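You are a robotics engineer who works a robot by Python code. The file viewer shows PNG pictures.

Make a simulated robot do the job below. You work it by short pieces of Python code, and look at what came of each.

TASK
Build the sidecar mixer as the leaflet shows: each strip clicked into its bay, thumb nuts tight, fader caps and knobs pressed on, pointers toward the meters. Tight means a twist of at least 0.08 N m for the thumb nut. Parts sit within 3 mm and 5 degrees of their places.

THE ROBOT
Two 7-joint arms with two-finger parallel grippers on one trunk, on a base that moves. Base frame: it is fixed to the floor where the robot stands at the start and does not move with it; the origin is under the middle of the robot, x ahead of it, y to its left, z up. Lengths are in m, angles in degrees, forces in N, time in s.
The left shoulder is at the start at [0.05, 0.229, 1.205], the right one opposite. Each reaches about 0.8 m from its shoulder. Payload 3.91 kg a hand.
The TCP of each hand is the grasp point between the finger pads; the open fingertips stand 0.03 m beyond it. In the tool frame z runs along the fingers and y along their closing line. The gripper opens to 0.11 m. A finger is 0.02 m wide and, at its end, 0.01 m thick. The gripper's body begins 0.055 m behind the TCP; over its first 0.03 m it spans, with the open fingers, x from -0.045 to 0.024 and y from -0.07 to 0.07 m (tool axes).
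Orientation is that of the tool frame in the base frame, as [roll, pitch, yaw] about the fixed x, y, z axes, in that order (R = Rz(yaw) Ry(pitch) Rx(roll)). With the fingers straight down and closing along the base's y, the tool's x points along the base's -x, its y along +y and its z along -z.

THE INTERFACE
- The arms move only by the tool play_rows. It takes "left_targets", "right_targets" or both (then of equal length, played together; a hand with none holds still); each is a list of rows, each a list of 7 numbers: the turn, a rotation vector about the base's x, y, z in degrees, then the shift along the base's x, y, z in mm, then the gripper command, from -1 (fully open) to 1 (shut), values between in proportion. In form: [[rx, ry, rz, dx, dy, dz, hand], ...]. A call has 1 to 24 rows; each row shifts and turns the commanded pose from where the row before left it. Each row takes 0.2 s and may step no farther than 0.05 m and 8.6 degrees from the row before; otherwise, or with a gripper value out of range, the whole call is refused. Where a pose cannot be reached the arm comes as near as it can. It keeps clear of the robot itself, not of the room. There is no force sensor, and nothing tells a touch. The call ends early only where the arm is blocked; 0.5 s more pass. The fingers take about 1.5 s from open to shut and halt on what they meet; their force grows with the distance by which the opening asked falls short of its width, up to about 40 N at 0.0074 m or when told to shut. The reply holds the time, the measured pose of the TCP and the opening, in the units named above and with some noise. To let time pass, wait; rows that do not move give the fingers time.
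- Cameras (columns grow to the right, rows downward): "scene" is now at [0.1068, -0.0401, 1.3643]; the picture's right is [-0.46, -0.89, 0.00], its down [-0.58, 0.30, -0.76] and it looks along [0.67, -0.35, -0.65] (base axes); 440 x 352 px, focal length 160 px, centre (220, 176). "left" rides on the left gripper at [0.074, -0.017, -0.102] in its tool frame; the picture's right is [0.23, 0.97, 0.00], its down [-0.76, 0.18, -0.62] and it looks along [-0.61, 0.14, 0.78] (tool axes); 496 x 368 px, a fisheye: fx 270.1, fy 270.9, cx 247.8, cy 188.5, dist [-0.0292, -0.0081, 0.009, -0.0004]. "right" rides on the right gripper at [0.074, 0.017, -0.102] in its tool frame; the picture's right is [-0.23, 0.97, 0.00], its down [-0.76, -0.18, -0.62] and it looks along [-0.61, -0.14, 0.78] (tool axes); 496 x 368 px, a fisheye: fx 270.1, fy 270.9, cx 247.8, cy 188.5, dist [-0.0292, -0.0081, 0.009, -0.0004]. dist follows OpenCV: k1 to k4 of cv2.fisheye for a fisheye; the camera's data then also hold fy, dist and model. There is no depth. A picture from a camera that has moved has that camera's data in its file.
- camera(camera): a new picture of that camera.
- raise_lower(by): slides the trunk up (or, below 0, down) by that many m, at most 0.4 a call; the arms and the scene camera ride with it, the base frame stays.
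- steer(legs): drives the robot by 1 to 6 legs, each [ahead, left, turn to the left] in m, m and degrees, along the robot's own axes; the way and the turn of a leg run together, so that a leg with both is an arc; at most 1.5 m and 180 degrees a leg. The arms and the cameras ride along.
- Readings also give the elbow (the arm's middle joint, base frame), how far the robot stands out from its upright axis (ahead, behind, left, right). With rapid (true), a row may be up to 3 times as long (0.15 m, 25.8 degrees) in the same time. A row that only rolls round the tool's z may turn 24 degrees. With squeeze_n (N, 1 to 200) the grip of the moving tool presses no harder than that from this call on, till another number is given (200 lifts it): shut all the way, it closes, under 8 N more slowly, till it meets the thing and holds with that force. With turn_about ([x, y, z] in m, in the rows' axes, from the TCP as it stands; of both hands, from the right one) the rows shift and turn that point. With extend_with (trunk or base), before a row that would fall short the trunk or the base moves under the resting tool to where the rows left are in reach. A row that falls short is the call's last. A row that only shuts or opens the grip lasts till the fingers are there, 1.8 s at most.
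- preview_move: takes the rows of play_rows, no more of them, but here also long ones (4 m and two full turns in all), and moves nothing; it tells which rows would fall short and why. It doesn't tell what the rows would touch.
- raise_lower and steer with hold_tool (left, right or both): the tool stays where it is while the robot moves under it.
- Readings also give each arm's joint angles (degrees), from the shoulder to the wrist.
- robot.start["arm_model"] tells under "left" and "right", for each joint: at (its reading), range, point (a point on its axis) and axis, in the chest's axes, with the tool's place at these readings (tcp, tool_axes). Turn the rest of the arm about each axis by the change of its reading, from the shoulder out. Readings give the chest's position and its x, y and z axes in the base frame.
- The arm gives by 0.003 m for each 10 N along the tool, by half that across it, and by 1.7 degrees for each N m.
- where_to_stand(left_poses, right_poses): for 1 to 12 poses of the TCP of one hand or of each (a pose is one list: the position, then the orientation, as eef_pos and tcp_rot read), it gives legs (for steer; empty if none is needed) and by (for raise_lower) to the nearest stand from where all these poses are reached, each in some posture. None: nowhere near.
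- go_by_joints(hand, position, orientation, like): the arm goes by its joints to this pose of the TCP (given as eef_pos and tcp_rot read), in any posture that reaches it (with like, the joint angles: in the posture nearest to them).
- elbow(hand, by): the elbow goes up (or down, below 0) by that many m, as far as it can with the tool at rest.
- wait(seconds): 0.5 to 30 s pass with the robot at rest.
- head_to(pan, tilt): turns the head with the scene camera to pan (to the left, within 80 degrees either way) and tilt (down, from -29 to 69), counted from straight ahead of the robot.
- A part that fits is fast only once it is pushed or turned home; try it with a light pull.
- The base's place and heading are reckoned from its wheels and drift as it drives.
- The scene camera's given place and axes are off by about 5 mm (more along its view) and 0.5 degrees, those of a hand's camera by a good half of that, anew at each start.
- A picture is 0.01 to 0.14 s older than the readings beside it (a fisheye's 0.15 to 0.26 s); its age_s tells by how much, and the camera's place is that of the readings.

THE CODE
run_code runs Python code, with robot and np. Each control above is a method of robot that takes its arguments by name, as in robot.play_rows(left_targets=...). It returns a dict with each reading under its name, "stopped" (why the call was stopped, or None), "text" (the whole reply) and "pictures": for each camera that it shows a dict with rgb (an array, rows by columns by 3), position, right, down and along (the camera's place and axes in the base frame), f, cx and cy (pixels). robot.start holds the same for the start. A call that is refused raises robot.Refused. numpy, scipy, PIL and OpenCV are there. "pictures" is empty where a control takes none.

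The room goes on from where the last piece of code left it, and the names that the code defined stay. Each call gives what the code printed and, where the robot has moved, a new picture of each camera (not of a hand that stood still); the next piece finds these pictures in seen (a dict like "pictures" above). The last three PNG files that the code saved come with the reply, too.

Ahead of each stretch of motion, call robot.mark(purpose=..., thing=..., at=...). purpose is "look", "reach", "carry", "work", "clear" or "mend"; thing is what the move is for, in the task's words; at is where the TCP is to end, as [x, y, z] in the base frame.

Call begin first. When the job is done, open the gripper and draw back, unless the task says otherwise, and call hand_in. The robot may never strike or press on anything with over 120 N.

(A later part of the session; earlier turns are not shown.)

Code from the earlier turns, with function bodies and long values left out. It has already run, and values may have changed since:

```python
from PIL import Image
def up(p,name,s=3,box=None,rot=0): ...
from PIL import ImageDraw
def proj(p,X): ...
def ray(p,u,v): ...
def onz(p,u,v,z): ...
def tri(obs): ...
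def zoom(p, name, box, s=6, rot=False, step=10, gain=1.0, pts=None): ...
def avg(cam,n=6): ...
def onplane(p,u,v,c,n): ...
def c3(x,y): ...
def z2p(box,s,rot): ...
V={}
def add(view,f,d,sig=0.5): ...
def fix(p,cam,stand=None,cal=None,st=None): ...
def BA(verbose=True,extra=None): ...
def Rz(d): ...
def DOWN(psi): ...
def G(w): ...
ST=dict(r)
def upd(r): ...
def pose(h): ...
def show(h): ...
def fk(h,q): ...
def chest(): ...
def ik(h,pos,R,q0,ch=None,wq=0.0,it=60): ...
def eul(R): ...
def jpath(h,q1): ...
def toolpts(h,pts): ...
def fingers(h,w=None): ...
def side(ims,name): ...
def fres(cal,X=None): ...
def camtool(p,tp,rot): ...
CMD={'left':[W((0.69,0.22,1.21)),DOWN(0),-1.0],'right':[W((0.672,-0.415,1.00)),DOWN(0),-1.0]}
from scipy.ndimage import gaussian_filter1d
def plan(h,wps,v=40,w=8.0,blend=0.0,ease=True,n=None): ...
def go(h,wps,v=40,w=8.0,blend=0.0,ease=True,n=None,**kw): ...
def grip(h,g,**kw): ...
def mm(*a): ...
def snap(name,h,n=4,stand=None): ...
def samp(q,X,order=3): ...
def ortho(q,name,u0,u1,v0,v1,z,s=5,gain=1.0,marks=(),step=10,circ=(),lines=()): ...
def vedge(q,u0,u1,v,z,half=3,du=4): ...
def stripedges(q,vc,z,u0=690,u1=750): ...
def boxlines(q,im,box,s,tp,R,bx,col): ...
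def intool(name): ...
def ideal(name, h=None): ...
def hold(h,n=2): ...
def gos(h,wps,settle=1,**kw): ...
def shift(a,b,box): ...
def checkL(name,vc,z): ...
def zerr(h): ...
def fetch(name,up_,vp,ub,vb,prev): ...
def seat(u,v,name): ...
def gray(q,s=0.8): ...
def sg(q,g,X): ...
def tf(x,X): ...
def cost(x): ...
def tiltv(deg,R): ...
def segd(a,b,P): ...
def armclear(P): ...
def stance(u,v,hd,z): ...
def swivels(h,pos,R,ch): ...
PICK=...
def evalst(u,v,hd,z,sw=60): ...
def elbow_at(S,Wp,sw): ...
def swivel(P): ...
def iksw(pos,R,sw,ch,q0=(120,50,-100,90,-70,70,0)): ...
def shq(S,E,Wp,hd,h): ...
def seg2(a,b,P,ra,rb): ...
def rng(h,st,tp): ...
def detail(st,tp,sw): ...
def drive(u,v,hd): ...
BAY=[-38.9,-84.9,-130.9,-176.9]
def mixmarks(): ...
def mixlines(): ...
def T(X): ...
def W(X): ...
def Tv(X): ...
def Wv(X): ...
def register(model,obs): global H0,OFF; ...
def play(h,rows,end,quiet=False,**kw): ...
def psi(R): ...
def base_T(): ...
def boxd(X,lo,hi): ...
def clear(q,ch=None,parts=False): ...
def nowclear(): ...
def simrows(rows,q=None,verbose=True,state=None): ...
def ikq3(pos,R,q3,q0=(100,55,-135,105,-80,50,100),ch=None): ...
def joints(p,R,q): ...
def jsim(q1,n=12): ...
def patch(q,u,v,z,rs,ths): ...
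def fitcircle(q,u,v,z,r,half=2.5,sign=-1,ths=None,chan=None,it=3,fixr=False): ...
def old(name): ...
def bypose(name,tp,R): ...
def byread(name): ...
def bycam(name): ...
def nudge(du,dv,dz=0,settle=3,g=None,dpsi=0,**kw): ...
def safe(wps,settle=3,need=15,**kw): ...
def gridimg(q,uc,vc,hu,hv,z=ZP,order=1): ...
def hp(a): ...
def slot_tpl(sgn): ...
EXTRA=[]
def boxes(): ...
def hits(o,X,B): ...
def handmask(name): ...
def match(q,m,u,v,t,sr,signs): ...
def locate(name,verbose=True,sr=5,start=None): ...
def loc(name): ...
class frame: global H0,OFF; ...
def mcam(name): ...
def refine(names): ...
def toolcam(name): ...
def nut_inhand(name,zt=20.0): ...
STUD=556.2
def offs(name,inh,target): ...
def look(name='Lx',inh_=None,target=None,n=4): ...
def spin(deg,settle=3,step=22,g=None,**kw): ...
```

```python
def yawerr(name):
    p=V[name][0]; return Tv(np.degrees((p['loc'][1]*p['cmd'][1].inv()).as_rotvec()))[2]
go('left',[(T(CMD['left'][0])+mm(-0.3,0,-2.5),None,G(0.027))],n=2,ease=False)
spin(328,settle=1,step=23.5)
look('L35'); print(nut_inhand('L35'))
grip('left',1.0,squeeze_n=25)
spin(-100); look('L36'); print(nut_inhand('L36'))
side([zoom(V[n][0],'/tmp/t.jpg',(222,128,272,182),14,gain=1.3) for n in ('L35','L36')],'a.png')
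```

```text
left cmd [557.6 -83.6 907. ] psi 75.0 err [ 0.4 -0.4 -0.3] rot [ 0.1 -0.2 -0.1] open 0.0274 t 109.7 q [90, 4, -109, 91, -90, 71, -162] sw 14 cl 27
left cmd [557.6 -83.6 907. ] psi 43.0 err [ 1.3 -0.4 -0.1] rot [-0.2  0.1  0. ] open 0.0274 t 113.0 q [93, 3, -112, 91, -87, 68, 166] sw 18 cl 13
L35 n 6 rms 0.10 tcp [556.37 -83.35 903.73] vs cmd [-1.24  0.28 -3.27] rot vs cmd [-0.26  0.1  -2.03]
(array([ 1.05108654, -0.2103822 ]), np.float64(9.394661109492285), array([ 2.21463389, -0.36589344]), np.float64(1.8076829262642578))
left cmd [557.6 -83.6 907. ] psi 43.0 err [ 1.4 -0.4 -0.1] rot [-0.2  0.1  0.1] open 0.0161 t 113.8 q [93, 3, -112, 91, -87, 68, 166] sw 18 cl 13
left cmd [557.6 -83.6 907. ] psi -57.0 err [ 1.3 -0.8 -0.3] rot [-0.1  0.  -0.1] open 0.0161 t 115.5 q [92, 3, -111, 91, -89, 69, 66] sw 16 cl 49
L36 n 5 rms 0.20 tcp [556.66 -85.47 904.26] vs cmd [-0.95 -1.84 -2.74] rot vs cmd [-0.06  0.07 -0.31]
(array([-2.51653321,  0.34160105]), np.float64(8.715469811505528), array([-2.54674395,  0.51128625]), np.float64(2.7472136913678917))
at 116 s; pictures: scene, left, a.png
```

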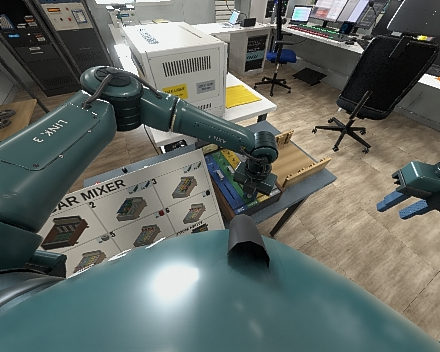

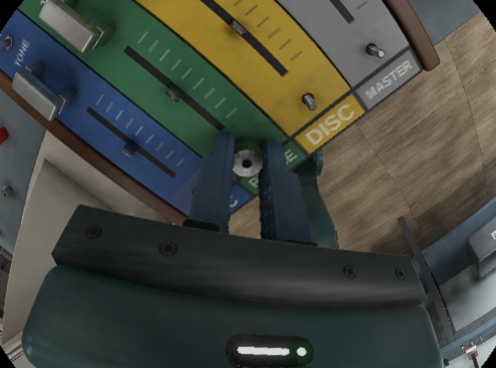

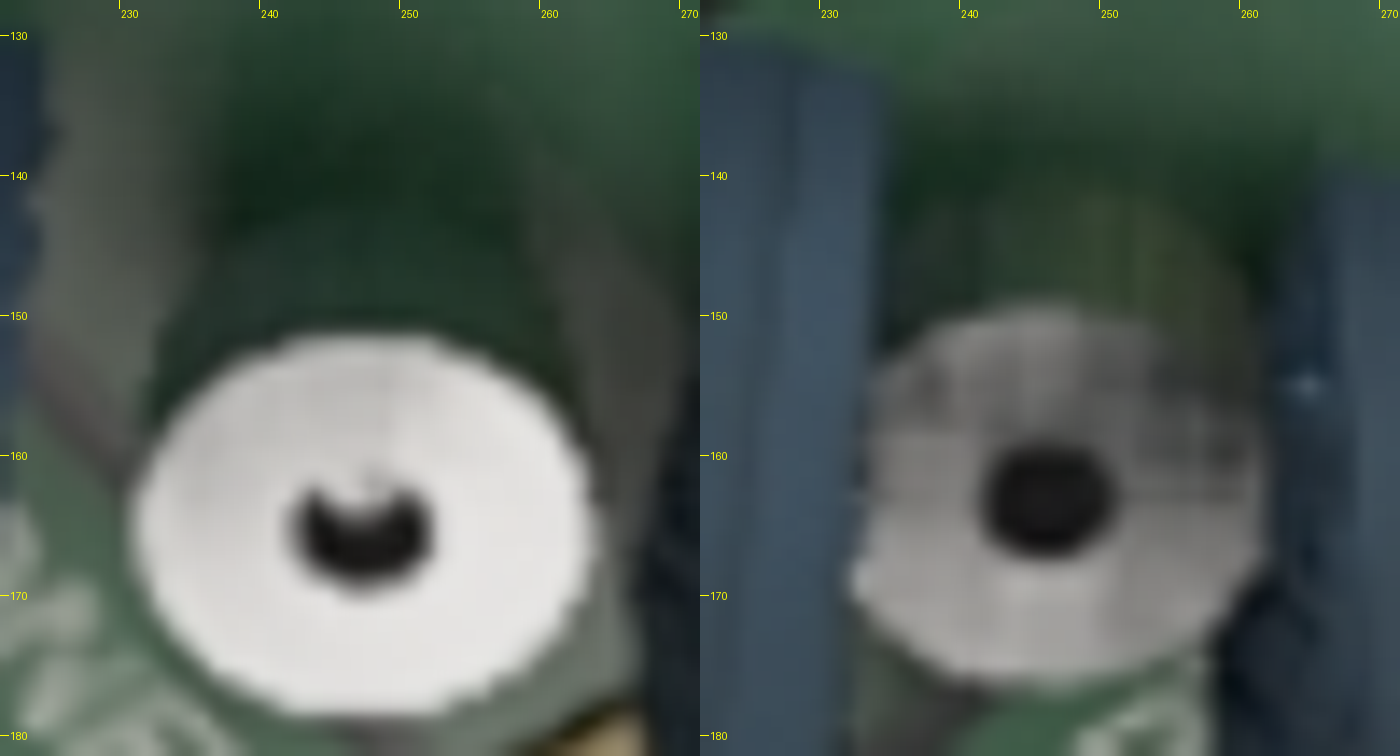

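```python
def nutmap(name,c=None,zt=20.):
    q=toolcam(name)
    if c is None: c=fitcircle(q,-1,0,-zt,8.7,half=3.5,ths=np.r_[-50:51:5,130:231:5].astype(float),it=4)
    th=np.radians(np.arange(-65,65.1,0.5)); zs=np.arange(1.5,8,0.25)
    Zz,Th=np.meshgrid(zs,th,indexing='ij'); X=np.stack([c[0]+8.7*np.cos(Th),c[1]+8.7*np.sin(Th),-zt-Zz],-1)
    a=samp(q,W(X.reshape(-1,3)/1e3).reshape(X.shape)).mean(-1); pr=a.mean(0); return c,pr-gaussian_filter1d(pr,16)
import matplotlib; matplotlib.use('Agg'); import matplotlib.pyplot as plt
N=[]
snap('K0','left',12); N.append('K0')
for i in (1,2,3):
    spin(-5,settle=3); snap('K%d'%i,'left',12); N.append('K%d'%i); locate('K%d'%i)
plt.figure(figsize=(14,6))
for i,n in enumerate(N): c,pr=nutmap(n); print(c.round(2)); plt.plot(np.arange(-65,65.1,.5),pr+i*5)
plt.grid(); plt.savefig('b.png'); plt.close()
def enh(name,box=(226,134,268,184),s=9):
    a=np.asarray(V[name][0]['rgb'],float)[box[1]:box[3],box[0]:box[2]]; a=np.clip((a/160)**0.7*255,0,255).astype(np.uint8); return Image.fromarray(a).resize((a.shape[1]*s,a.shape[0]*s),Image.BICUBIC)
side([enh(n) for n in N],'a.png')
```

```text
Traceback (most recent call last):
  File "code67", line 8, in <module>
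    import matplotlib; matplotlib.use('Agg'); import matplotlib.pyplot as plt
    ^^^^^^^^^^^^^^^^^
ModuleNotFoundError: No module named 'matplotlib'
at 116 s; pictures: none, as the robot has not moved
```

```python
def plot(curves,name=None,Wd=1300,Hh=600,sc=6):
    im=Image.new('RGB',(Wd,Hh),'white'); D=ImageDraw.Draw(im); cols=['red','green','blue','black','orange','purple']
    for k in range(0,Wd,100): D.line([k,0,k,Hh],fill=(220,220,220))
    for i,c in enumerate(curves): D.line([(j*Wd/(len(c)-1),Hh*(i+.5)/len(curves)-sc*y) for j,y in enumerate(c)],fill=cols[i%6],width=2)
    if name: im.save(name)
    return im
def enh(name,box=(226,134,268,184),s=9):
    a=np.asarray(V[name][0]['rgb'],float)[box[1]:box[3],box[0]:box[2]]; a=np.clip((a/160)**0.7*255,0,255).astype(np.uint8); return Image.fromarray(a).resize((a.shape[1]*s,a.shape[0]*s),Image.BICUBIC)
N=[]
snap('K0','left',12); N.append('K0')
for i in (1,2):
    spin(-6,settle=3); snap('K%d'%i,'left',12); N.append('K%d'%i); locate('K%d'%i)
cs=[nutmap(n) for n in N]; print([c.round(2) for c,pr in cs]); plot([pr for c,pr in cs],'b.png',sc=12)
side([enh(n,s=12) for n in N],'a.png')
```

```text
left cmd [557.6 -83.6 907. ] psi -63.0 err [ 1.2 -0.8 -0.3] rot [-0.4 -0.2 -0.5] open 0.0161 t 116.4 q [91, 3, -111, 91, -89, 69, 59] sw 16 cl 49
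K1 n 3 rms 0.09 tcp [556.47 -85.37 904.24] vs cmd [-1.14 -1.74 -2.76] rot vs cmd [-0.35 -0.17 -0.7 ]
left cmd [557.6 -83.6 907. ] psi -69.0 err [ 1.2 -0.8 -0.3] rot [-0.4  0.1 -0.2] open 0.0161 t 117.3 q [91, 3, -111, 91, -89, 69, 53] sw 16 cl 48
K2 n 3 rms 0.14 tcp [556.48 -85.45 904.39] vs cmd [-1.14 -1.82 -2.61] rot vs cmd [-0.32  0.09 -0.41]
[array([-2.51, -0.34,  8.71,  0.07]), array([-2.46, -0.54,  8.74,  0.06]), array([-2.4 , -0.48,  8.73,  0.07])]
at 117 s; pictures: scene, left, b.png, a.png
```

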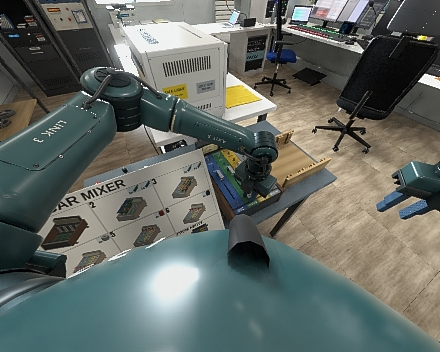

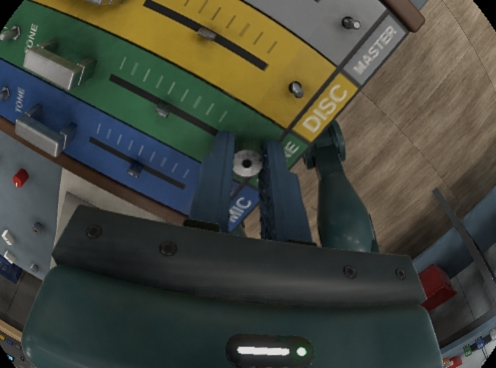

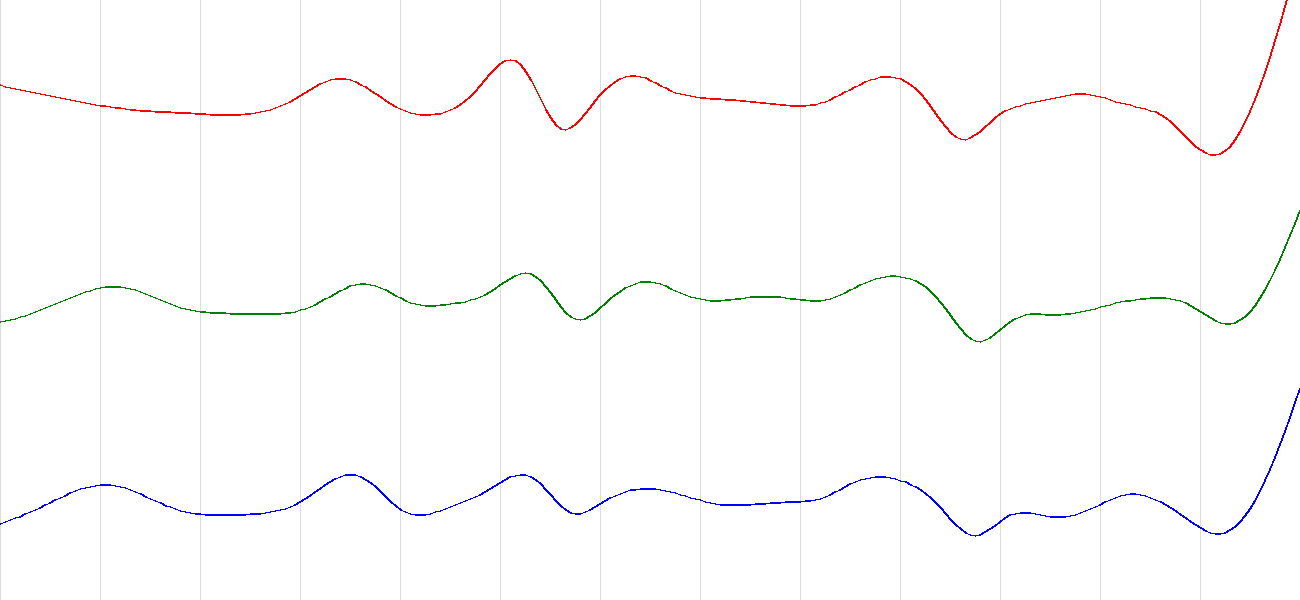

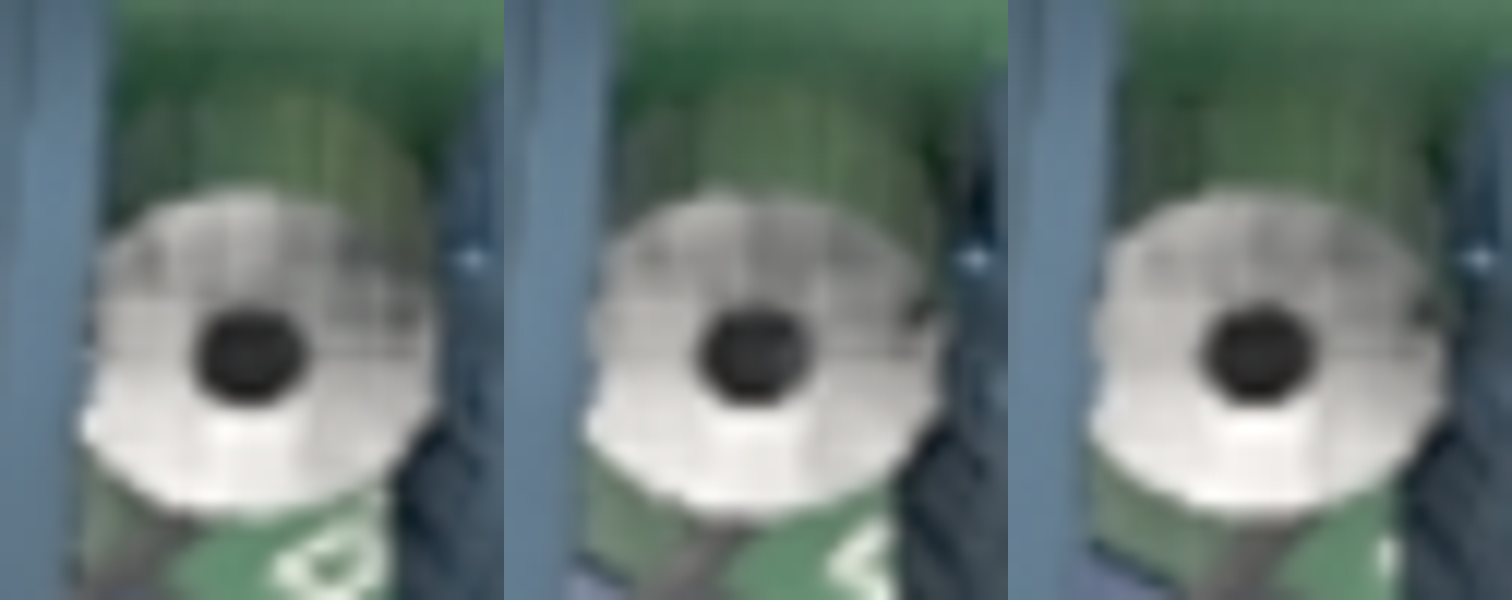

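```python
def nuttop(name,v):
    """height of the nut's top, given that it is centred on the stud"""
    q=loc(name); best=[]
    for z in (885.,889.):
        ps=psi(V[name][0]['loc'][1]); c=fitcircle(q,STUD,v,z,8.7,half=3,ths=ps+np.r_[-50:51:5,130:231:5].astype(float),it=4); best.append(c)
    a,b=best[0][:2]-[STUD,v],best[1][:2]-[STUD,v]; d=b-a; t=-(a@d)/(d@d); return round(885+4*t,2),(a+t*d).round(2).tolist(),round(best[0][2]+t*(best[1][2]-best[0][2]),2)
spin(-111); look('L37'); 
spin(-105); look('L38')
for n in ('L30','L31','L32','L33','L34','L35','L36','K1','K2','L37','L38'): print(n,round(psi(V[n][0]['loc'][1])),nuttop(n,BAY[1]))
side([zoom(V[n][0],'/tmp/t.jpg',(222,128,272,182),14,gain=1.3) for n in ('L34','L38')],'a.png')
```

```text
left cmd [557.6 -83.6 907. ] psi -180.0 err [ 0.9 -0.6 -0.4] rot [-0.1  0.2 -0.2] open 0.0161 t 119.2 q [90, 4, -110, 91, -90, 70, -58] sw 14 cl 46
Traceback (most recent call last):
  File "code69", line 8, in <module>
    spin(-111); look('L37');
                ~~~~^^^^^^^
  File "code60", line 5, in look
    snap(name,'left',n); locate(name,sr=5)
                         ~~~~~~^^^^^^^^^^^
  File "code57", line 61, in locate
    X=W(np.array([(FEAT[t][0],BAY[i]+FEAT[t][1],ZP) for t,i,_,_ in O])/1e3); uv=np.array([o[2] for o in O])
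  File "code49", line 4, in W
    def W(X): return Rz(H0).apply(np.asarray(X,float))+OFF
                     ~~~~~~~~~~~~^^^^^^^^^^^^^^^^^^^^^
ValueError: Expected input of shape (3,) or (P, 3), got (0,).
at 119 s; pictures: scene, left
```

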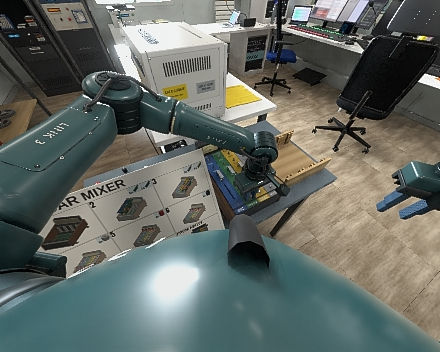

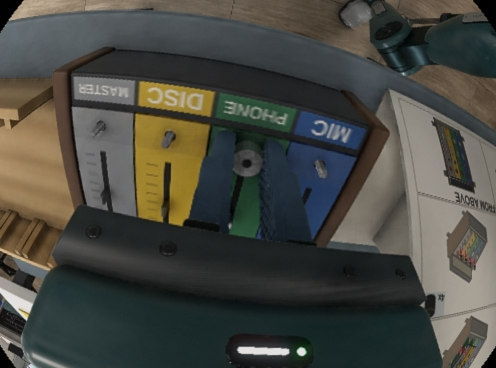

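```python
spin(-105); look('L38')
for n in ('L30','L31','L32','L33','L34','L35','L36','K1','K2','L38'): print(n,round(psi(V[n][0]['loc'][1])),nuttop(n,BAY[1]))
side([zoom(V[n][0],'/tmp/t.jpg',(222,128,272,182),14,gain=1.3) for n in ('L34','L38')],'a.png')
```

```text
left cmd [557.6 -83.6 907. ] psi 75.0 err [ 1.2 -0.5 -0.6] rot [ 0.1 -0.   0. ] open 0.0161 t 121.4 q [90, 4, -109, 90, -90, 70, -162] sw 14 cl 27
L38 n 5 rms 0.12 tcp [555.76 -84.11 904.47] vs cmd [-1.85 -0.48 -2.53] rot vs cmd [-0.09 -0.07 -0.02]
L30 43 (np.float64(888.63), [-0.1, 0.07], np.float64(8.66))
L31 -90 (np.float64(887.86), [-0.4, -0.09], np.float64(8.59))
L32 -180 (np.float64(887.22), [0.01, -0.03], np.float64(8.59))
L33 75 (np.float64(887.75), [-0.4, 0.02], np.float64(8.61))
L34 75 (np.float64(887.64), [-0.4, 0.02], np.float64(8.65))
L35 41 (np.float64(887.86), [-0.11, 0.08], np.float64(8.67))
L36 -57 (np.float64(887.05), [0.06, 0.06], np.float64(8.53))
K1 -64 (np.float64(887.1), [-0.08, -0.06], np.float64(8.52))
K2 -69 (np.float64(887.12), [-0.1, -0.07], np.float64(8.52))
L38 75 (np.float64(887.0), [-0.4, 0.02], np.float64(8.62))
at 121 s; pictures: scene, left, a.png
```

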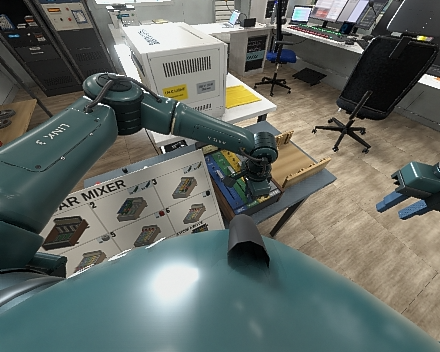

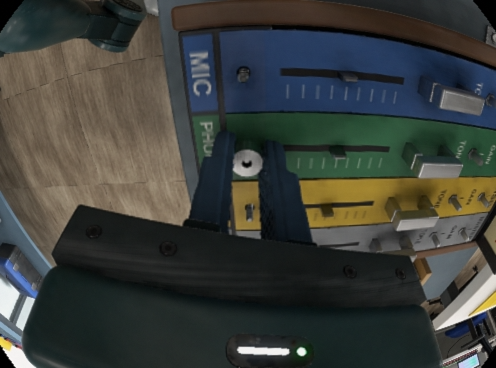

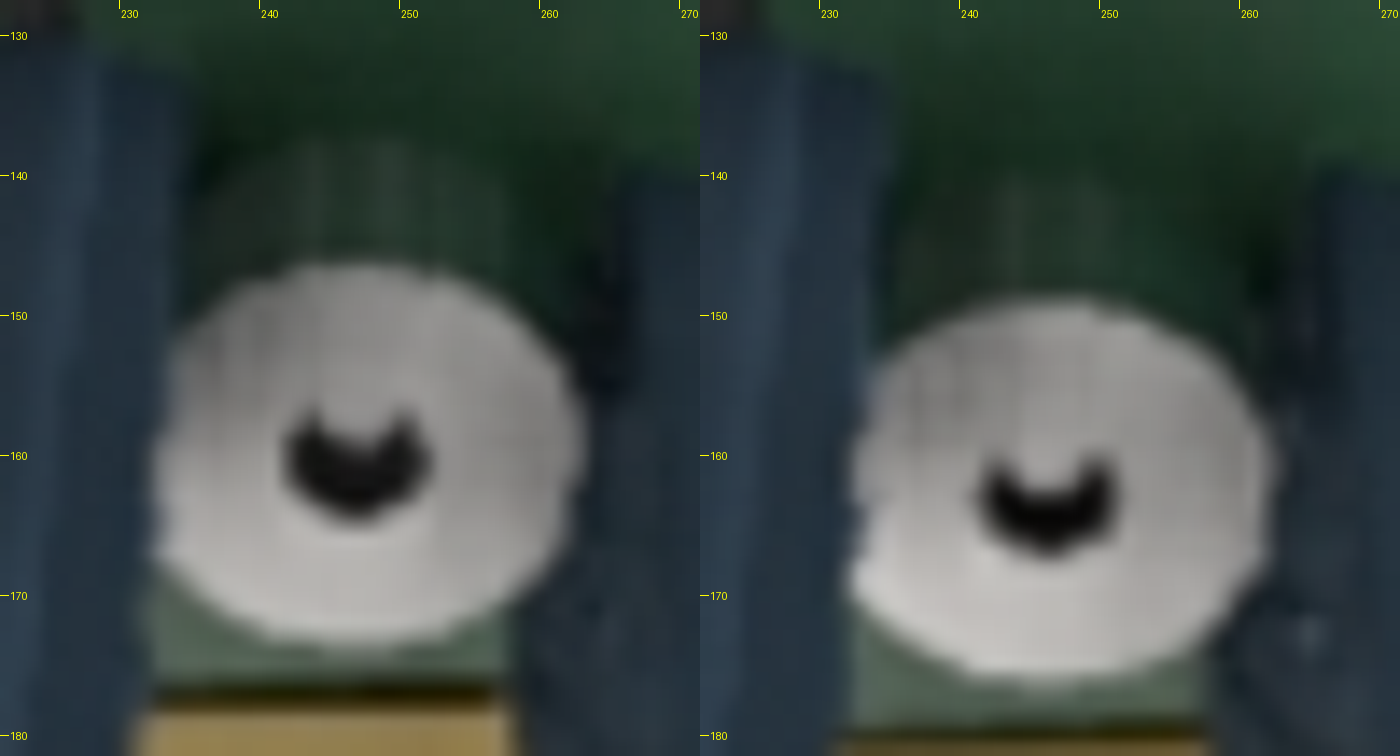

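```python
def release_lag(a,w=0.026,dz=0):
    y0=ST['left_tcp_rot'][2]; q7=ST['left_joint angles'][6]
    play('left',[[0,0,0,0,0,0,G(w)]]*2,[CMD['left'][0],CMD['left'][1],G(w)],quiet=True)
    snap('Lo','left',4); locate('Lo',verbose=False)
    print('   spring-back: picture %.2f reading %.1f q7 %.1f'%(yawerr(a)-yawerr('Lo'),(y0-ST['left_tcp_rot'][2]+180)%360-180,q7-ST['left_joint angles'][6]))
release_lag('L38')
spin(328,settle=0,step=23.5)
grip('left',1.0,quiet=True)
spin(-328,step=23.5); look('L39'); print(nuttop('L39',BAY[1]))
```

```text
spring-back: picture -0.05 reading 0.0 q7 0.0
left cmd [557.6 -83.6 907. ] psi 43.0 err [-1.2  0.2  0.2] rot [ 0.1 -0.1  0.3] open 0.0256 t 126.4 q [88, 4, -108, 91, -92, 72, 166] sw 12 cl 14
left cmd [557.6 -83.6 907. ] psi 75.0 err [-0.8 -0.5  0.2] rot [ 0.2 -0.1 -0.1] open 0.0164 t 130.7 q [90, 4, -109, 90, -91, 72, -162] sw 13 cl 27
L39 n 5 rms 0.10 tcp [555.59 -84.24 905.04] vs cmd [-2.03 -0.61 -1.96] rot vs cmd [ 0.   -0.23 -0.19]
(np.float64(886.4), [-0.47, 0.02], np.float64(8.67))
at 131 s; pictures: scene
```

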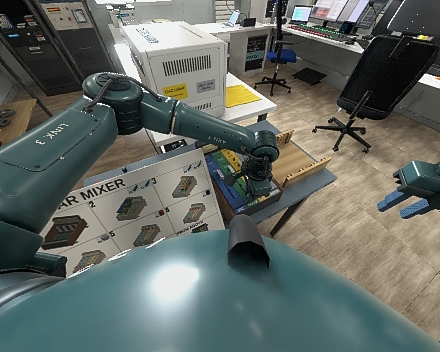

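```python
release_lag('L39')
spin(328,settle=0,step=23.5); print(clear(ST['left_joint angles']))
grip('left',1.0,quiet=True)
spin(-328,step=23.5); look('L40'); print(nuttop('L40',BAY[1]),nut_inhand('L39'),nut_inhand('L40'))
side([enh(n,s=12) for n in ('L38','L39','L40')],'a.png')
```

```text
spring-back: picture 0.19 reading 0.0 q7 0.0
left cmd [557.6 -83.6 907. ] psi 43.0 err [0.4 1.8 0.4] rot [-0.1  0.2  0.5] open 0.0264 t 134.8 q [88, 4, -107, 90, -92, 72, 166] sw 12 cl 14
(np.float64(13.52498116583973), 'cam', np.float64(11.588882168794397))
left cmd [557.6 -83.6 907. ] psi 75.0 err [ 0.4 -0.5  1.1] rot [0.2 0.1 0.1] open 0.0163 t 139.2 q [89, 4, -109, 90, -91, 71, -163] sw 13 cl 26
L40 n 5 rms 0.13 tcp [555.75 -83.68 905.24] vs cmd [-1.86 -0.05 -1.76] rot vs cmd [0.06 0.07 0.02]
(np.float64(885.69), [-0.6, 0.03], np.float64(8.65)) (array([-1.45217127,  0.42190001]), np.float64(8.766714775298157), array([-1.28465562,  0.37570557]), np.float64(2.7492906184829606)) (array([-1.48330449,  0.24883164]), np.float64(8.677283095691905), array([-1.24979838,  0.25135503]), np.float64(2.7738916164100007))
at 139 s; pictures: scene, a.png
```

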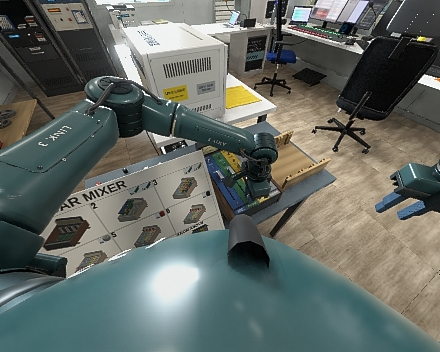

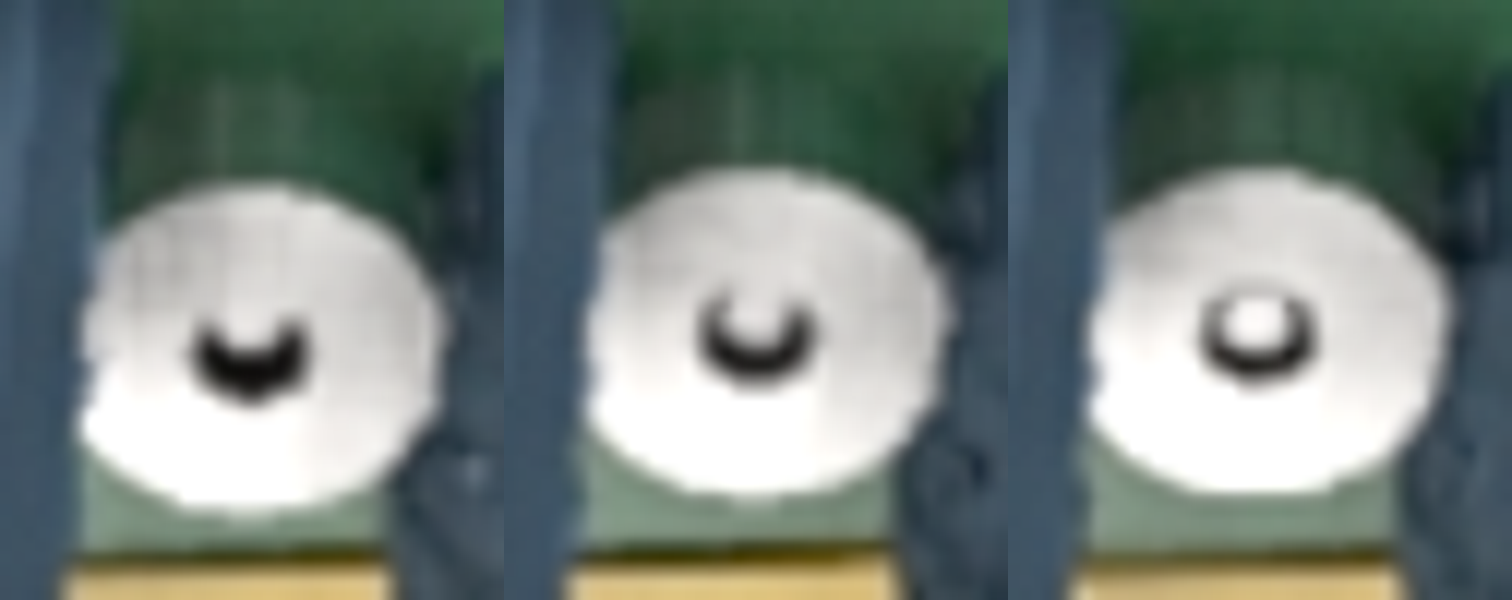

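```python
tops=[885.69]; last='L40'
for k in range(3):
    release_lag(last)
    spin(328,settle=0,step=23.5,quiet=True)
    grip('left',1.0,quiet=True)
    spin(-328,step=23.5); last='L4%d'%(k+1); look(last); t=nuttop(last,BAY[1]); print(t); tops.append(t[0])
    if tops[-2]-tops[-1]<0.45 or yawerr(last)>0.5: break
side([enh('L4%d'%i,s=10) for i in range(k+2)],'a.png')
```

```text
spring-back: picture 0.11 reading 0.1 q7 0.0
left cmd [557.6 -83.6 907. ] psi 75.0 err [0.4 0.5 0.4] rot [ 0.1 -0.1  0.1] open 0.016 t 147.6 q [88, 4, -109, 90, -92, 71, -162] sw 13 cl 27
L41 n 5 rms 0.12 tcp [555.81 -83.53 905.55] vs cmd [-1.8   0.09 -1.45] rot vs cmd [-0.07 -0.2   0.09]
(np.float64(885.17), [-0.4, 0.02], np.float64(8.7))
   spring-back: picture 0.16 reading 0.0 q7 -0.1
left cmd [557.6 -83.6 907. ] psi 75.0 err [ 0.2 -0.2 -1.1] rot [-0.5  0.1  0.3] open 0.0161 t 156.1 q [88, 4, -109, 90, -92, 70, -162] sw 13 cl 26
L42 n 5 rms 0.13 tcp [555.69 -84.05 905.09] vs cmd [-1.93 -0.42 -1.91] rot vs cmd [-0.54  0.07  0.05]
(np.float64(885.2), [-0.51, 0.02], np.float64(8.68))
at 156 s; pictures: scene, a.png
```

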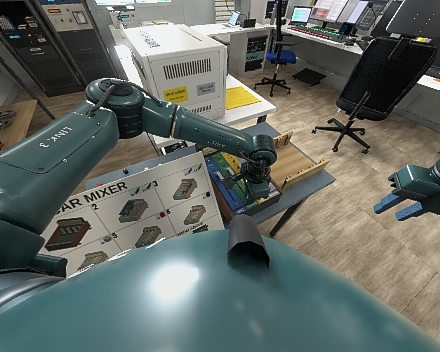

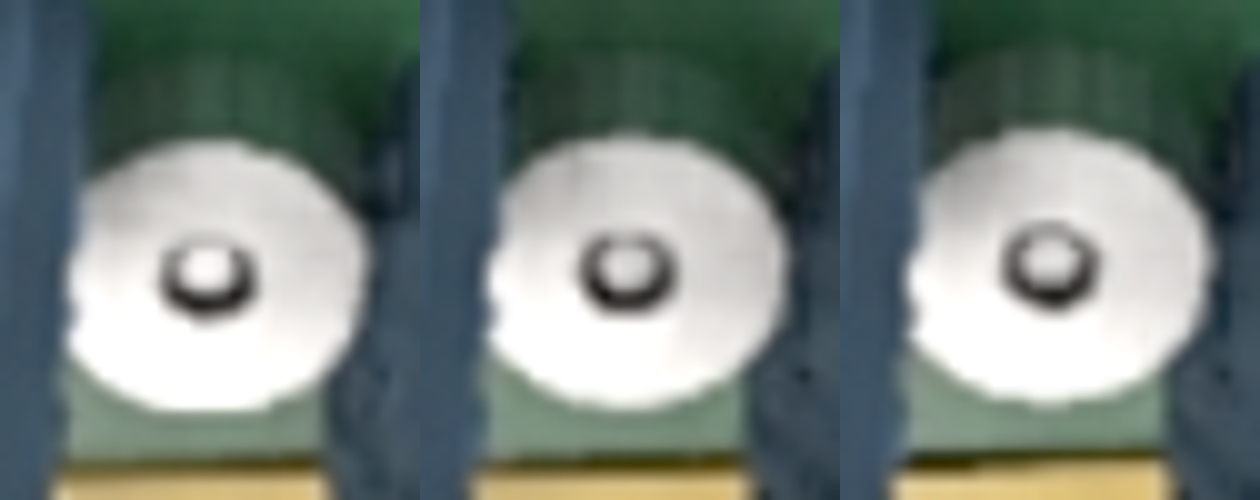

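```python
upd(robot.wait(seconds=0.5)); look('L43',n=8); show('left')
play('left',[[0,0,0,0,0,0,G(0.026)]]*4,[CMD['left'][0],CMD['left'][1],G(0.026)])
look('L44',n=12); show('left')
print('lag',yawerr('L42'),yawerr('L43'),yawerr('L44'))
side([enh(n,s=12) for n in ('L42','L43','L44')],'a.png')
```

```text
L43 n 5 rms 0.18 tcp [555.6  -84.15 904.89] vs cmd [-2.01 -0.52 -2.11] rot vs cmd [-0.33 -0.06 -0.  ]
left T [557.8 -84.  905.9] rot [-180.     0.1   75.1] open 0.0161 q [88.2, 3.7, -109.1, 89.8, -91.9, 70.7, -162.5] elb [ 694.  167. 1194.] t 156.6 stop None
left cmd [557.6 -83.6 907. ] psi 75.0 err [ 1.   0.8 -0.5] rot [-0.1  0.   0. ] open 0.0259 t 157.8 q [88, 4, -109, 90, -92, 71, -163] sw 13 cl 25
L44 n 5 rms 0.13 tcp [556.27 -83.4  905.09] vs cmd [-1.34  0.23 -1.91] rot vs cmd [-0.21 -0.01 -0.06]
left T [558.6 -82.8 906.5] rot [-180.     0.1   75. ] open 0.0259 q [88.2, 3.9, -109.1, 90.0, -91.9, 70.7, -162.6] elb [ 693.  165. 1195.] t 157.8 stop None
lag 0.05378168775547695 -0.0035143169806358837 -0.05515941049123782
at 158 s; pictures: scene, left, a.png
```

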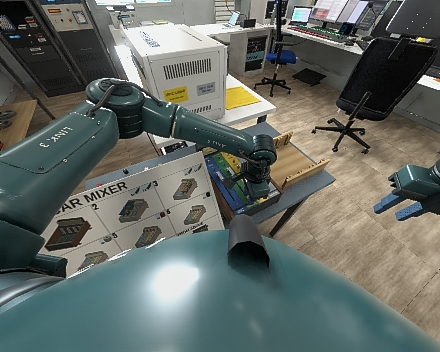

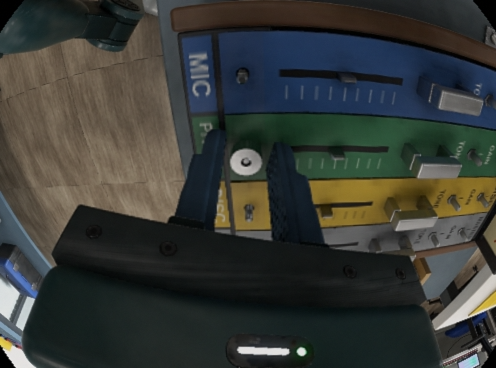

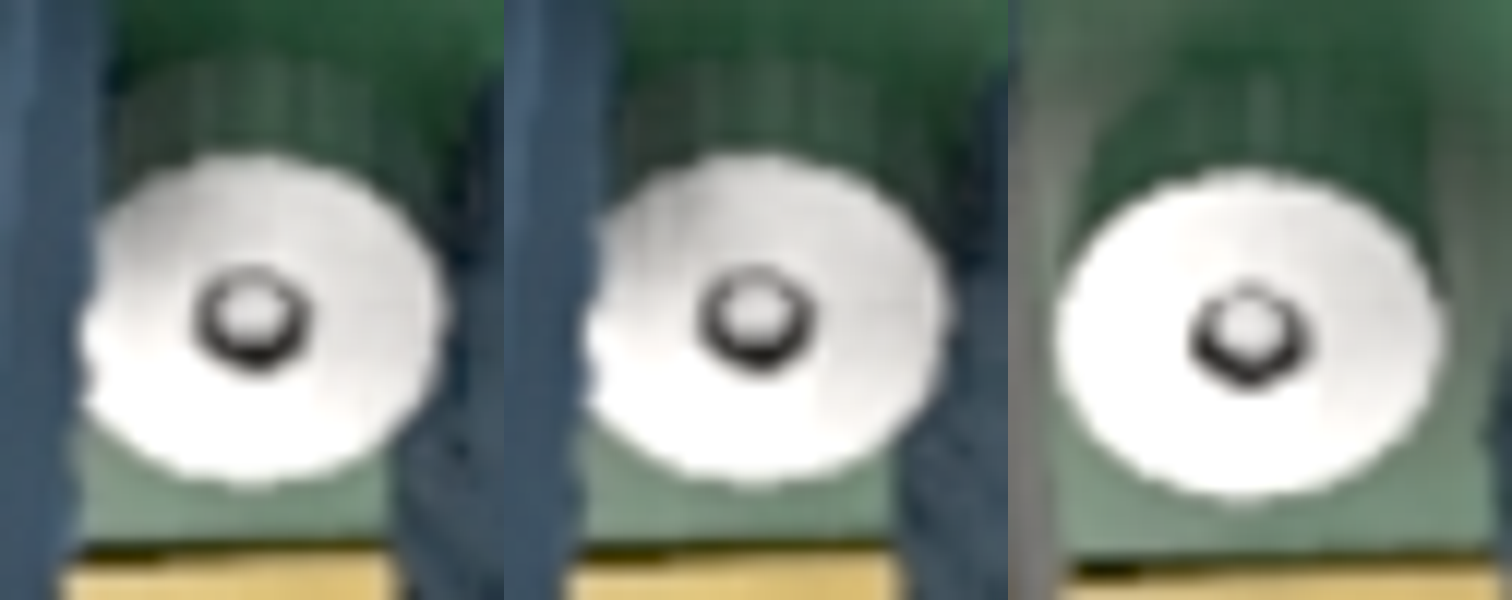

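```python
grip('left',1.0,squeeze_n=40)
spin(-7,settle=0); 
play('left',[[0,0,0,0,0,0,G(0.026)]]*2,[CMD['left'][0],CMD['left'][1],G(0.026)])
snap('L45','left',12)
spin(7,settle=4)
look('L46',n=12)
cs=[nutmap(n) for n in ('L44','L45','L46')]; print([c.round(2) for c,pr in cs]); plot([pr for c,pr in cs],'b.png',sc=12)
side([enh(n,s=12) for n in ('L44','L45','L46')],'a.png')
```

```text
left cmd [557.6 -83.6 907. ] psi 75.0 err [ 0.8  0.8 -0.5] rot [-0.1  0.1  0. ] open 0.016 t 158.6 q [88, 4, -109, 90, -92, 71, -163] sw 13 cl 26
left cmd [557.6 -83.6 907. ] psi 68.0 err [ 0.2 -0.1  0.2] rot [0.1 0.3 0.5] open 0.016 t 159.2 q [88, 4, -109, 90, -92, 71, -169] sw 13 cl 21
left cmd [557.6 -83.6 907. ] psi 68.0 err [-0.5 -1.4 -0.3] rot [ 0.1 -0.   0. ] open 0.0259 t 159.9 q [88, 4, -109, 89, -92, 71, -170] sw 13 cl 20
left cmd [557.6 -83.6 907. ] psi 75.0 err [-1.1 -1.1 -0.3] rot [ 0.1 -0.  -0.1] open 0.0259 t 161.0 q [88, 4, -109, 90, -92, 71, -163] sw 13 cl 26
L46 n 5 rms 0.11 tcp [556.34 -84.62 905.17] vs cmd [-1.28 -0.99 -1.83] rot vs cmd [-0.07 -0.08 -0.12]
[array([-1.65,  0.08,  8.64,  0.07]), array([-0.63,  1.3 ,  8.7 ,  0.06]), array([-0.54,  0.48,  8.68,  0.08])]
at 161 s; pictures: scene, b.png, a.png
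```

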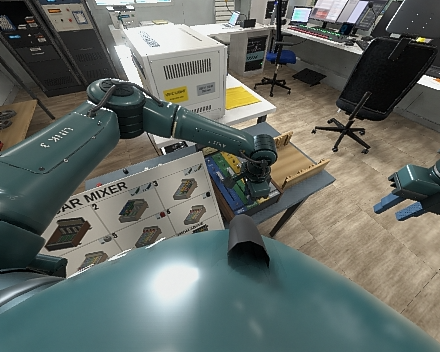

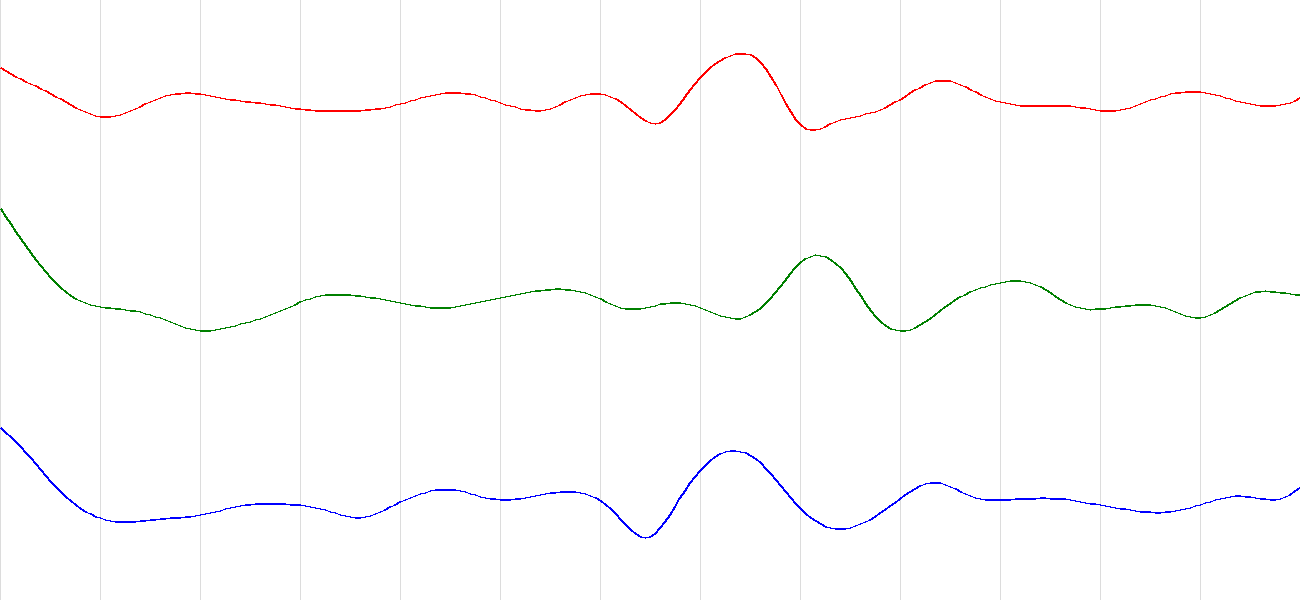

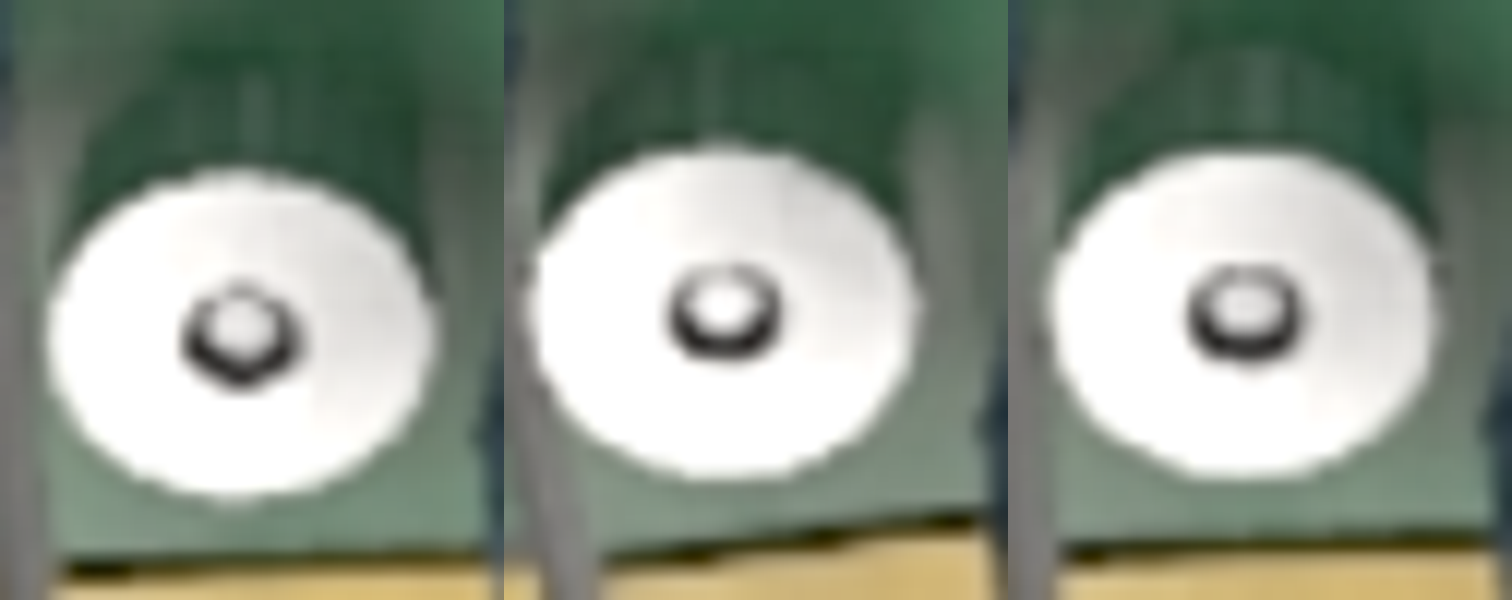

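```python
PICK['n1']=(747.8,390.3); PICK['n3']=(730.8,225.5)
for z in (980,880,828):
    out=[]; q=np.array([100,95,-140,115,-105,60,100.])
    for q3 in (-140,-120,-100,-80,-60,-40,-20):
        q=ikq3(W(mm(*PICK['n1'],z)),DOWN(40),q3,q0=q); c=clear(q); out.append('%s sw%.0f cl%.0f %s'%(q.round().astype(int).tolist(),c[2],c[0],c[1]))
    print(z,*out,sep='\n   ')
q=np.array(ST['left_joint angles'])
for z in (907,925,945):
  o=[]
  for ps in range(30,-300,-15):
    q=ikq3(W(mm(557,-38,z)),DOWN(ps),-118,q0=q if o else np.array([95,8,-118,100,-85,60,150.])); c=clear(q); o.append('%d:%.0f%s(%d)'%(ps,c[0],c[1][0],q[6]))
  print(z,' '.join(o))
print('forearm at stud 1',[(q3,round(clear(ikq3(W(mm(557,-38,907)),DOWN(-90),q3,q0=np.array([95,8,-118,100,-85,60,30.])))[0])) for q3 in (-100,-108,-116,-124)])
a=ortho(loc('L46'),None,520,640,-30,10,876,8,gain=1.3,step=5); 
with frame('Rpk'): b=ortho(loc('Rpk'),None,520,640,-30,10,876,8,gain=1.3,step=5)
c=ortho(loc('L31'),None,520,640,-30,10,876,8,gain=1.3,step=5)
side([a,b,c,ortho(loc('L26'),None,520,640,-220,-180,876,8,gain=1.3,step=5)],'a.png'); print(T(loc('L46')['position']),T(loc('L31')['position']))
```

```text
980
   [147, 117, -140, 126, -107, 106, 92] sw-22 cl37 body
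   [116, 107, -120, 126, -99, 91, 96] sw-4 cl37 body
   [91, 105, -100, 126, -95, 83, 97] sw4 cl37 body
   [67, 105, -80, 126, -92, 77, 97] sw11 cl37 body
   [42, 107, -60, 126, -89, 69, 97] sw19 cl37 body
   [12, 117, -40, 126, -81, 54, 96] sw36 cl37 body
   [-10, 128, -27, 124, -71, 43, 95] sw52 cl47 body
880
   [115, 102, -140, 119, -108, 70, 98] sw10 cl18 fore
   [91, 99, -120, 119, -105, 65, 100] sw16 cl27 fore
   [69, 97, -100, 119, -104, 62, 101] sw20 cl31 fore
   [47, 97, -80, 119, -103, 59, 102] sw23 cl35 fore
   [24, 99, -60, 119, -101, 56, 102] sw27 cl39 fore
   [1, 102, -40, 119, -99, 50, 104] sw34 cl44 fore
   [-32, 120, -22, 119, -89, 29, 107] sw58 cl49 fing
828
   [100, 92, -140, 114, -109, 55, 103] sw25 cl12 fore
   [80, 92, -120, 114, -108, 54, 104] sw26 cl14 fore
   [59, 92, -100, 114, -108, 53, 104] sw27 cl15 fore
   [39, 92, -80, 114, -108, 52, 104] sw27 cl15 fore
   [18, 92, -60, 114, -108, 52, 104] sw28 cl16 fore
   [-2, 92, -40, 114, -107, 51, 105] sw29 cl17 fore
   [-24, 95, -20, 114, -106, 48, 106] sw33 cl21 fore
907 30:0c(157) 15:0c(142) 0:17b(127) -15:16b(112) -30:19b(97) -45:17b(82) -60:15b(67) -75:25b(52) -90:28b(37) -105:27b(22) -120:30b(7) -135:27b(-7) -150:27b(-22) -165:27f(-37) -180:17b(-52) -195:16b(-67) -210:19b(-82) -225:17b(-97) -240:15b(-112) -255:25b(-127) -270:39b(-142) -285:25c(-157)
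925 30:0c(157) 15:0c(142) 0:23c(127) -15:20b(112) -30:24b(97) -45:24b(82) -60:20b(67) -75:26b(52) -90:35b(37) -105:31b(22) -120:34b(7) -135:34b(-7) -150:31f(-22) -165:28f(-37) -180:26b(-52) -195:20b(-67) -210:24b(-82) -225:24b(-97) -240:20b(-112) -255:26b(-127) -270:39b(-142) -285:34c(-157)
945 30:0c(156) 15:0c(141) 0:23c(126) -15:27b(111) -30:29b(96) -45:31b(81) -60:27b(66) -75:29b(51) -90:39b(36) -105:38b(21) -120:40b(6) -135:41b(-8) -150:36f(-23) -165:31f(-38) -180:30f(-53) -195:27b(-68) -210:29b(-83) -225:31b(-98) -240:27b(-113) -255:29b(-128) -270:39b(-143) -285:43c(-158)
forearm at stud 1 [(-100, 24), (-108, 28), (-116, 28), (-124, 28)]
[ 0.56034483 -0.00636543  1.0095631 ] [ 0.57265251 -0.16067395  1.01036614]
at 161 s; pictures: a.png
```

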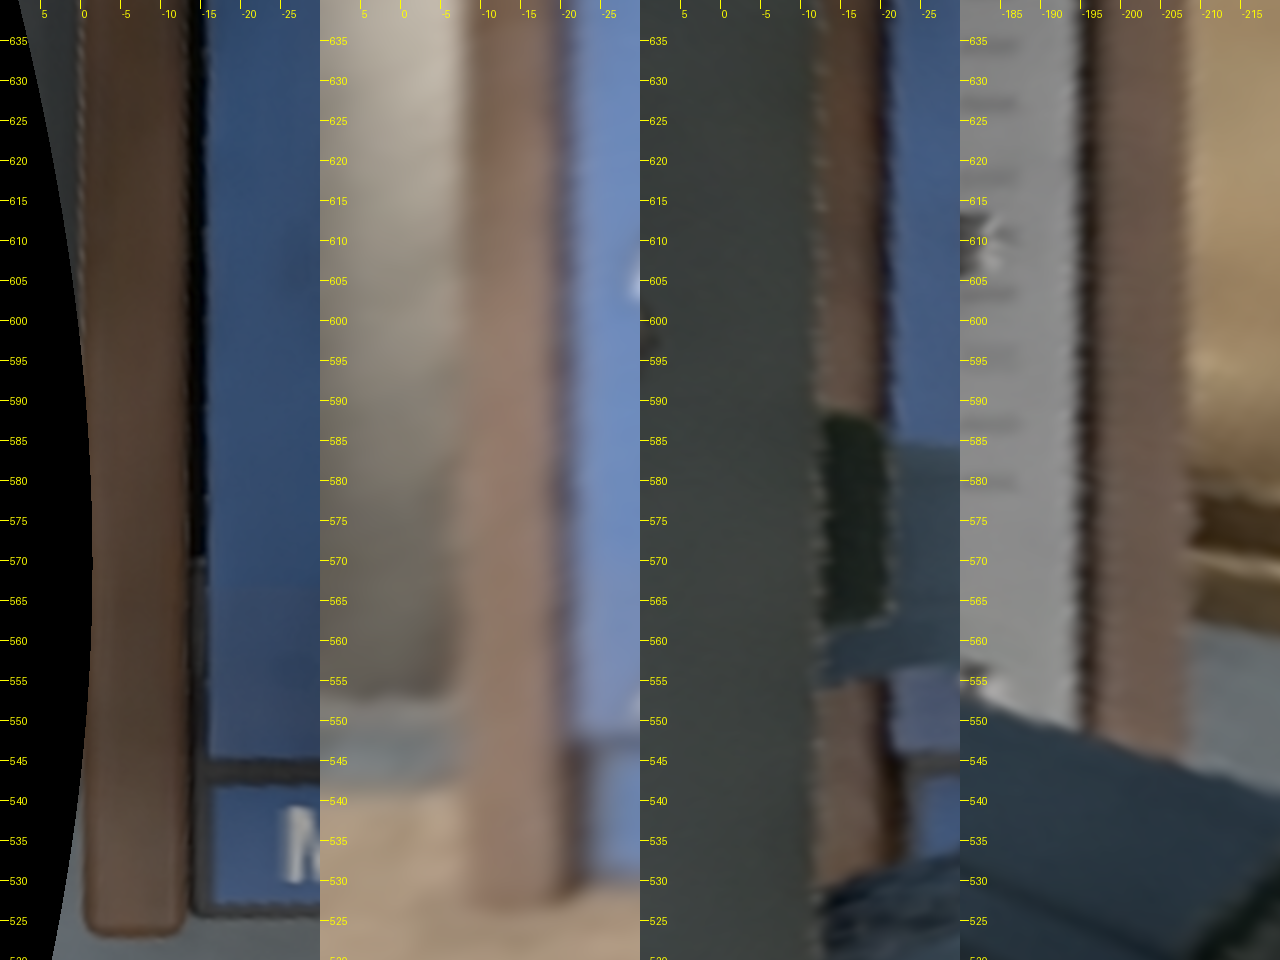

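```python
NUTZ=809.5
def nut_on_table(name,guess):
    q=ideal(name); c=fitcircle(q,*guess,NUTZ,8.7,half=5,it=5); c=fitcircle(q,*c[:2],NUTZ,8.7); h=fitcircle(q,*c[:2],NUTZ,2.75,half=1.5,sign=1)
    print('nut',c.round(2),h.round(2)); assert abs(c[2]-8.7)<0.35 and np.linalg.norm(c[:2]-h[:2])<0.6; return c[:2]
EXTRA.append(((STUD-9,BAY[1]-9,872),(STUD+9,BAY[1]+9,886)))
robot.mark(purpose='clear',thing='thumb nut',at=W(mm(560,-85,945)).tolist())
u0,v0,_=T(CMD['left'][0])*1e3
wps=[(mm(u0,v0,935),DOWN(-275),G(0.026)),(mm(600,-110,962),DOWN(-255),G(0.036)),(mm(720,-110,970),DOWN(-225),None),(mm(795,-10,975),DOWN(-195),None),(mm(805,120,945),DOWN(-160),None),(mm(765,215,890),DOWN(-125),None),(mm(731,225.5,868),DOWN(-105),None)]
robot.mark(purpose='reach',thing='thumb nut',at=W(mm(731,225.5,828.5)).tolist())
safe(wps,v=[16,35,45,45,45,35,20],w=8.2,blend=0.6)
snap('L50','left',5); c=nut_on_table('L50',PICK['n3'])
ortho(ideal('L50'),'a.png',c[0]-25,c[0]+25,c[1]-25,c[1]+25,NUTZ,12,gain=1.2,circ=[(*c,8.7)],step=5)
```

```text
sim 24 rows: min clear 12 (fing) at row 12; end sw 18 q [89, 66, -120, 117, -106, 63, -14]; max ik err 0.0000
[(34, 'cam'), (48, 'cam'), (57, 'cam'), (63, 'cam'), (65, 'cam'), (57, 'cam'), (52, 'cam'), (53, 'cam'), (49, 'cam'), (35, 'cam'), (22, 'fing'), (17, 'fing'), (12, 'fing'), (23, 'fing'), (41, 'cam'), (46, 'cam'), (47, 'cam'), (44, 'cam'), (45, 'cam'), (50, 'cam'), (57, 'cam'), (54, 'wrist'), (40, 'wrist'), (33, 'wrist')]
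Traceback (most recent call last):
  File "code77", line 11, in <module>
    safe(wps,v=[16,35,45,45,45,35,20],w=8.2,blend=0.6)
    ~~~~^^^^^^^^^^^^^^^^^^^^^^^^^^^^^^^^^^^^^^^^^^^^^^
  File "code56", line 5, in safe
    if min(x[0] for x in o)<need or max(x[3] for x in o)>1e-3: print([(round(x[0]),x[1]) for x in o]); raise RuntimeError('not safe')
                                                                                                       ^^^^^^^^^^^^^^^^^^^^^^^^^^^^^^
RuntimeError: not safe
at 161 s; pictures: none, as the robot has not moved
```

```python
wps=[(mm(u0,v0,935),DOWN(-275),G(0.026)),(mm(600,-110,965),DOWN(-255),G(0.036)),(mm(720,-110,985),DOWN(-225),None),(mm(790,-10,992),DOWN(-195),None),(mm(805,120,950),DOWN(-160),None),(mm(765,215,890),DOWN(-125),None),(mm(731,225.5,868),DOWN(-105),None)]
safe(wps,v=[16,35,45,45,45,35,20],w=8.2,blend=0.6)
snap('L50','left',5); c=nut_on_table('L50',PICK['n3'])
ortho(ideal('L50'),'a.png',c[0]-25,c[0]+25,c[1]-25,c[1]+25,NUTZ,12,gain=1.2,circ=[(*c,8.7)],step=5)
```

```text
sim 24 rows: min clear 27 (fing) at row 13; end sw 18 q [89, 66, -120, 117, -106, 63, -14]; max ik err 0.0000
left cmd [731.  225.5 868. ] psi -105.0 err [ 0.4 -0.6  1.5] rot [ 0.2 -0.1  0.1] open 0.0359 t 167.0 q [90, 66, -121, 117, -106, 63, -14] sw 18 cl 33
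nut [732.38 227.02   8.68   0.07] [732.5  227.06   2.71   0.05]
at 167 s; pictures: scene, left, a.png
```

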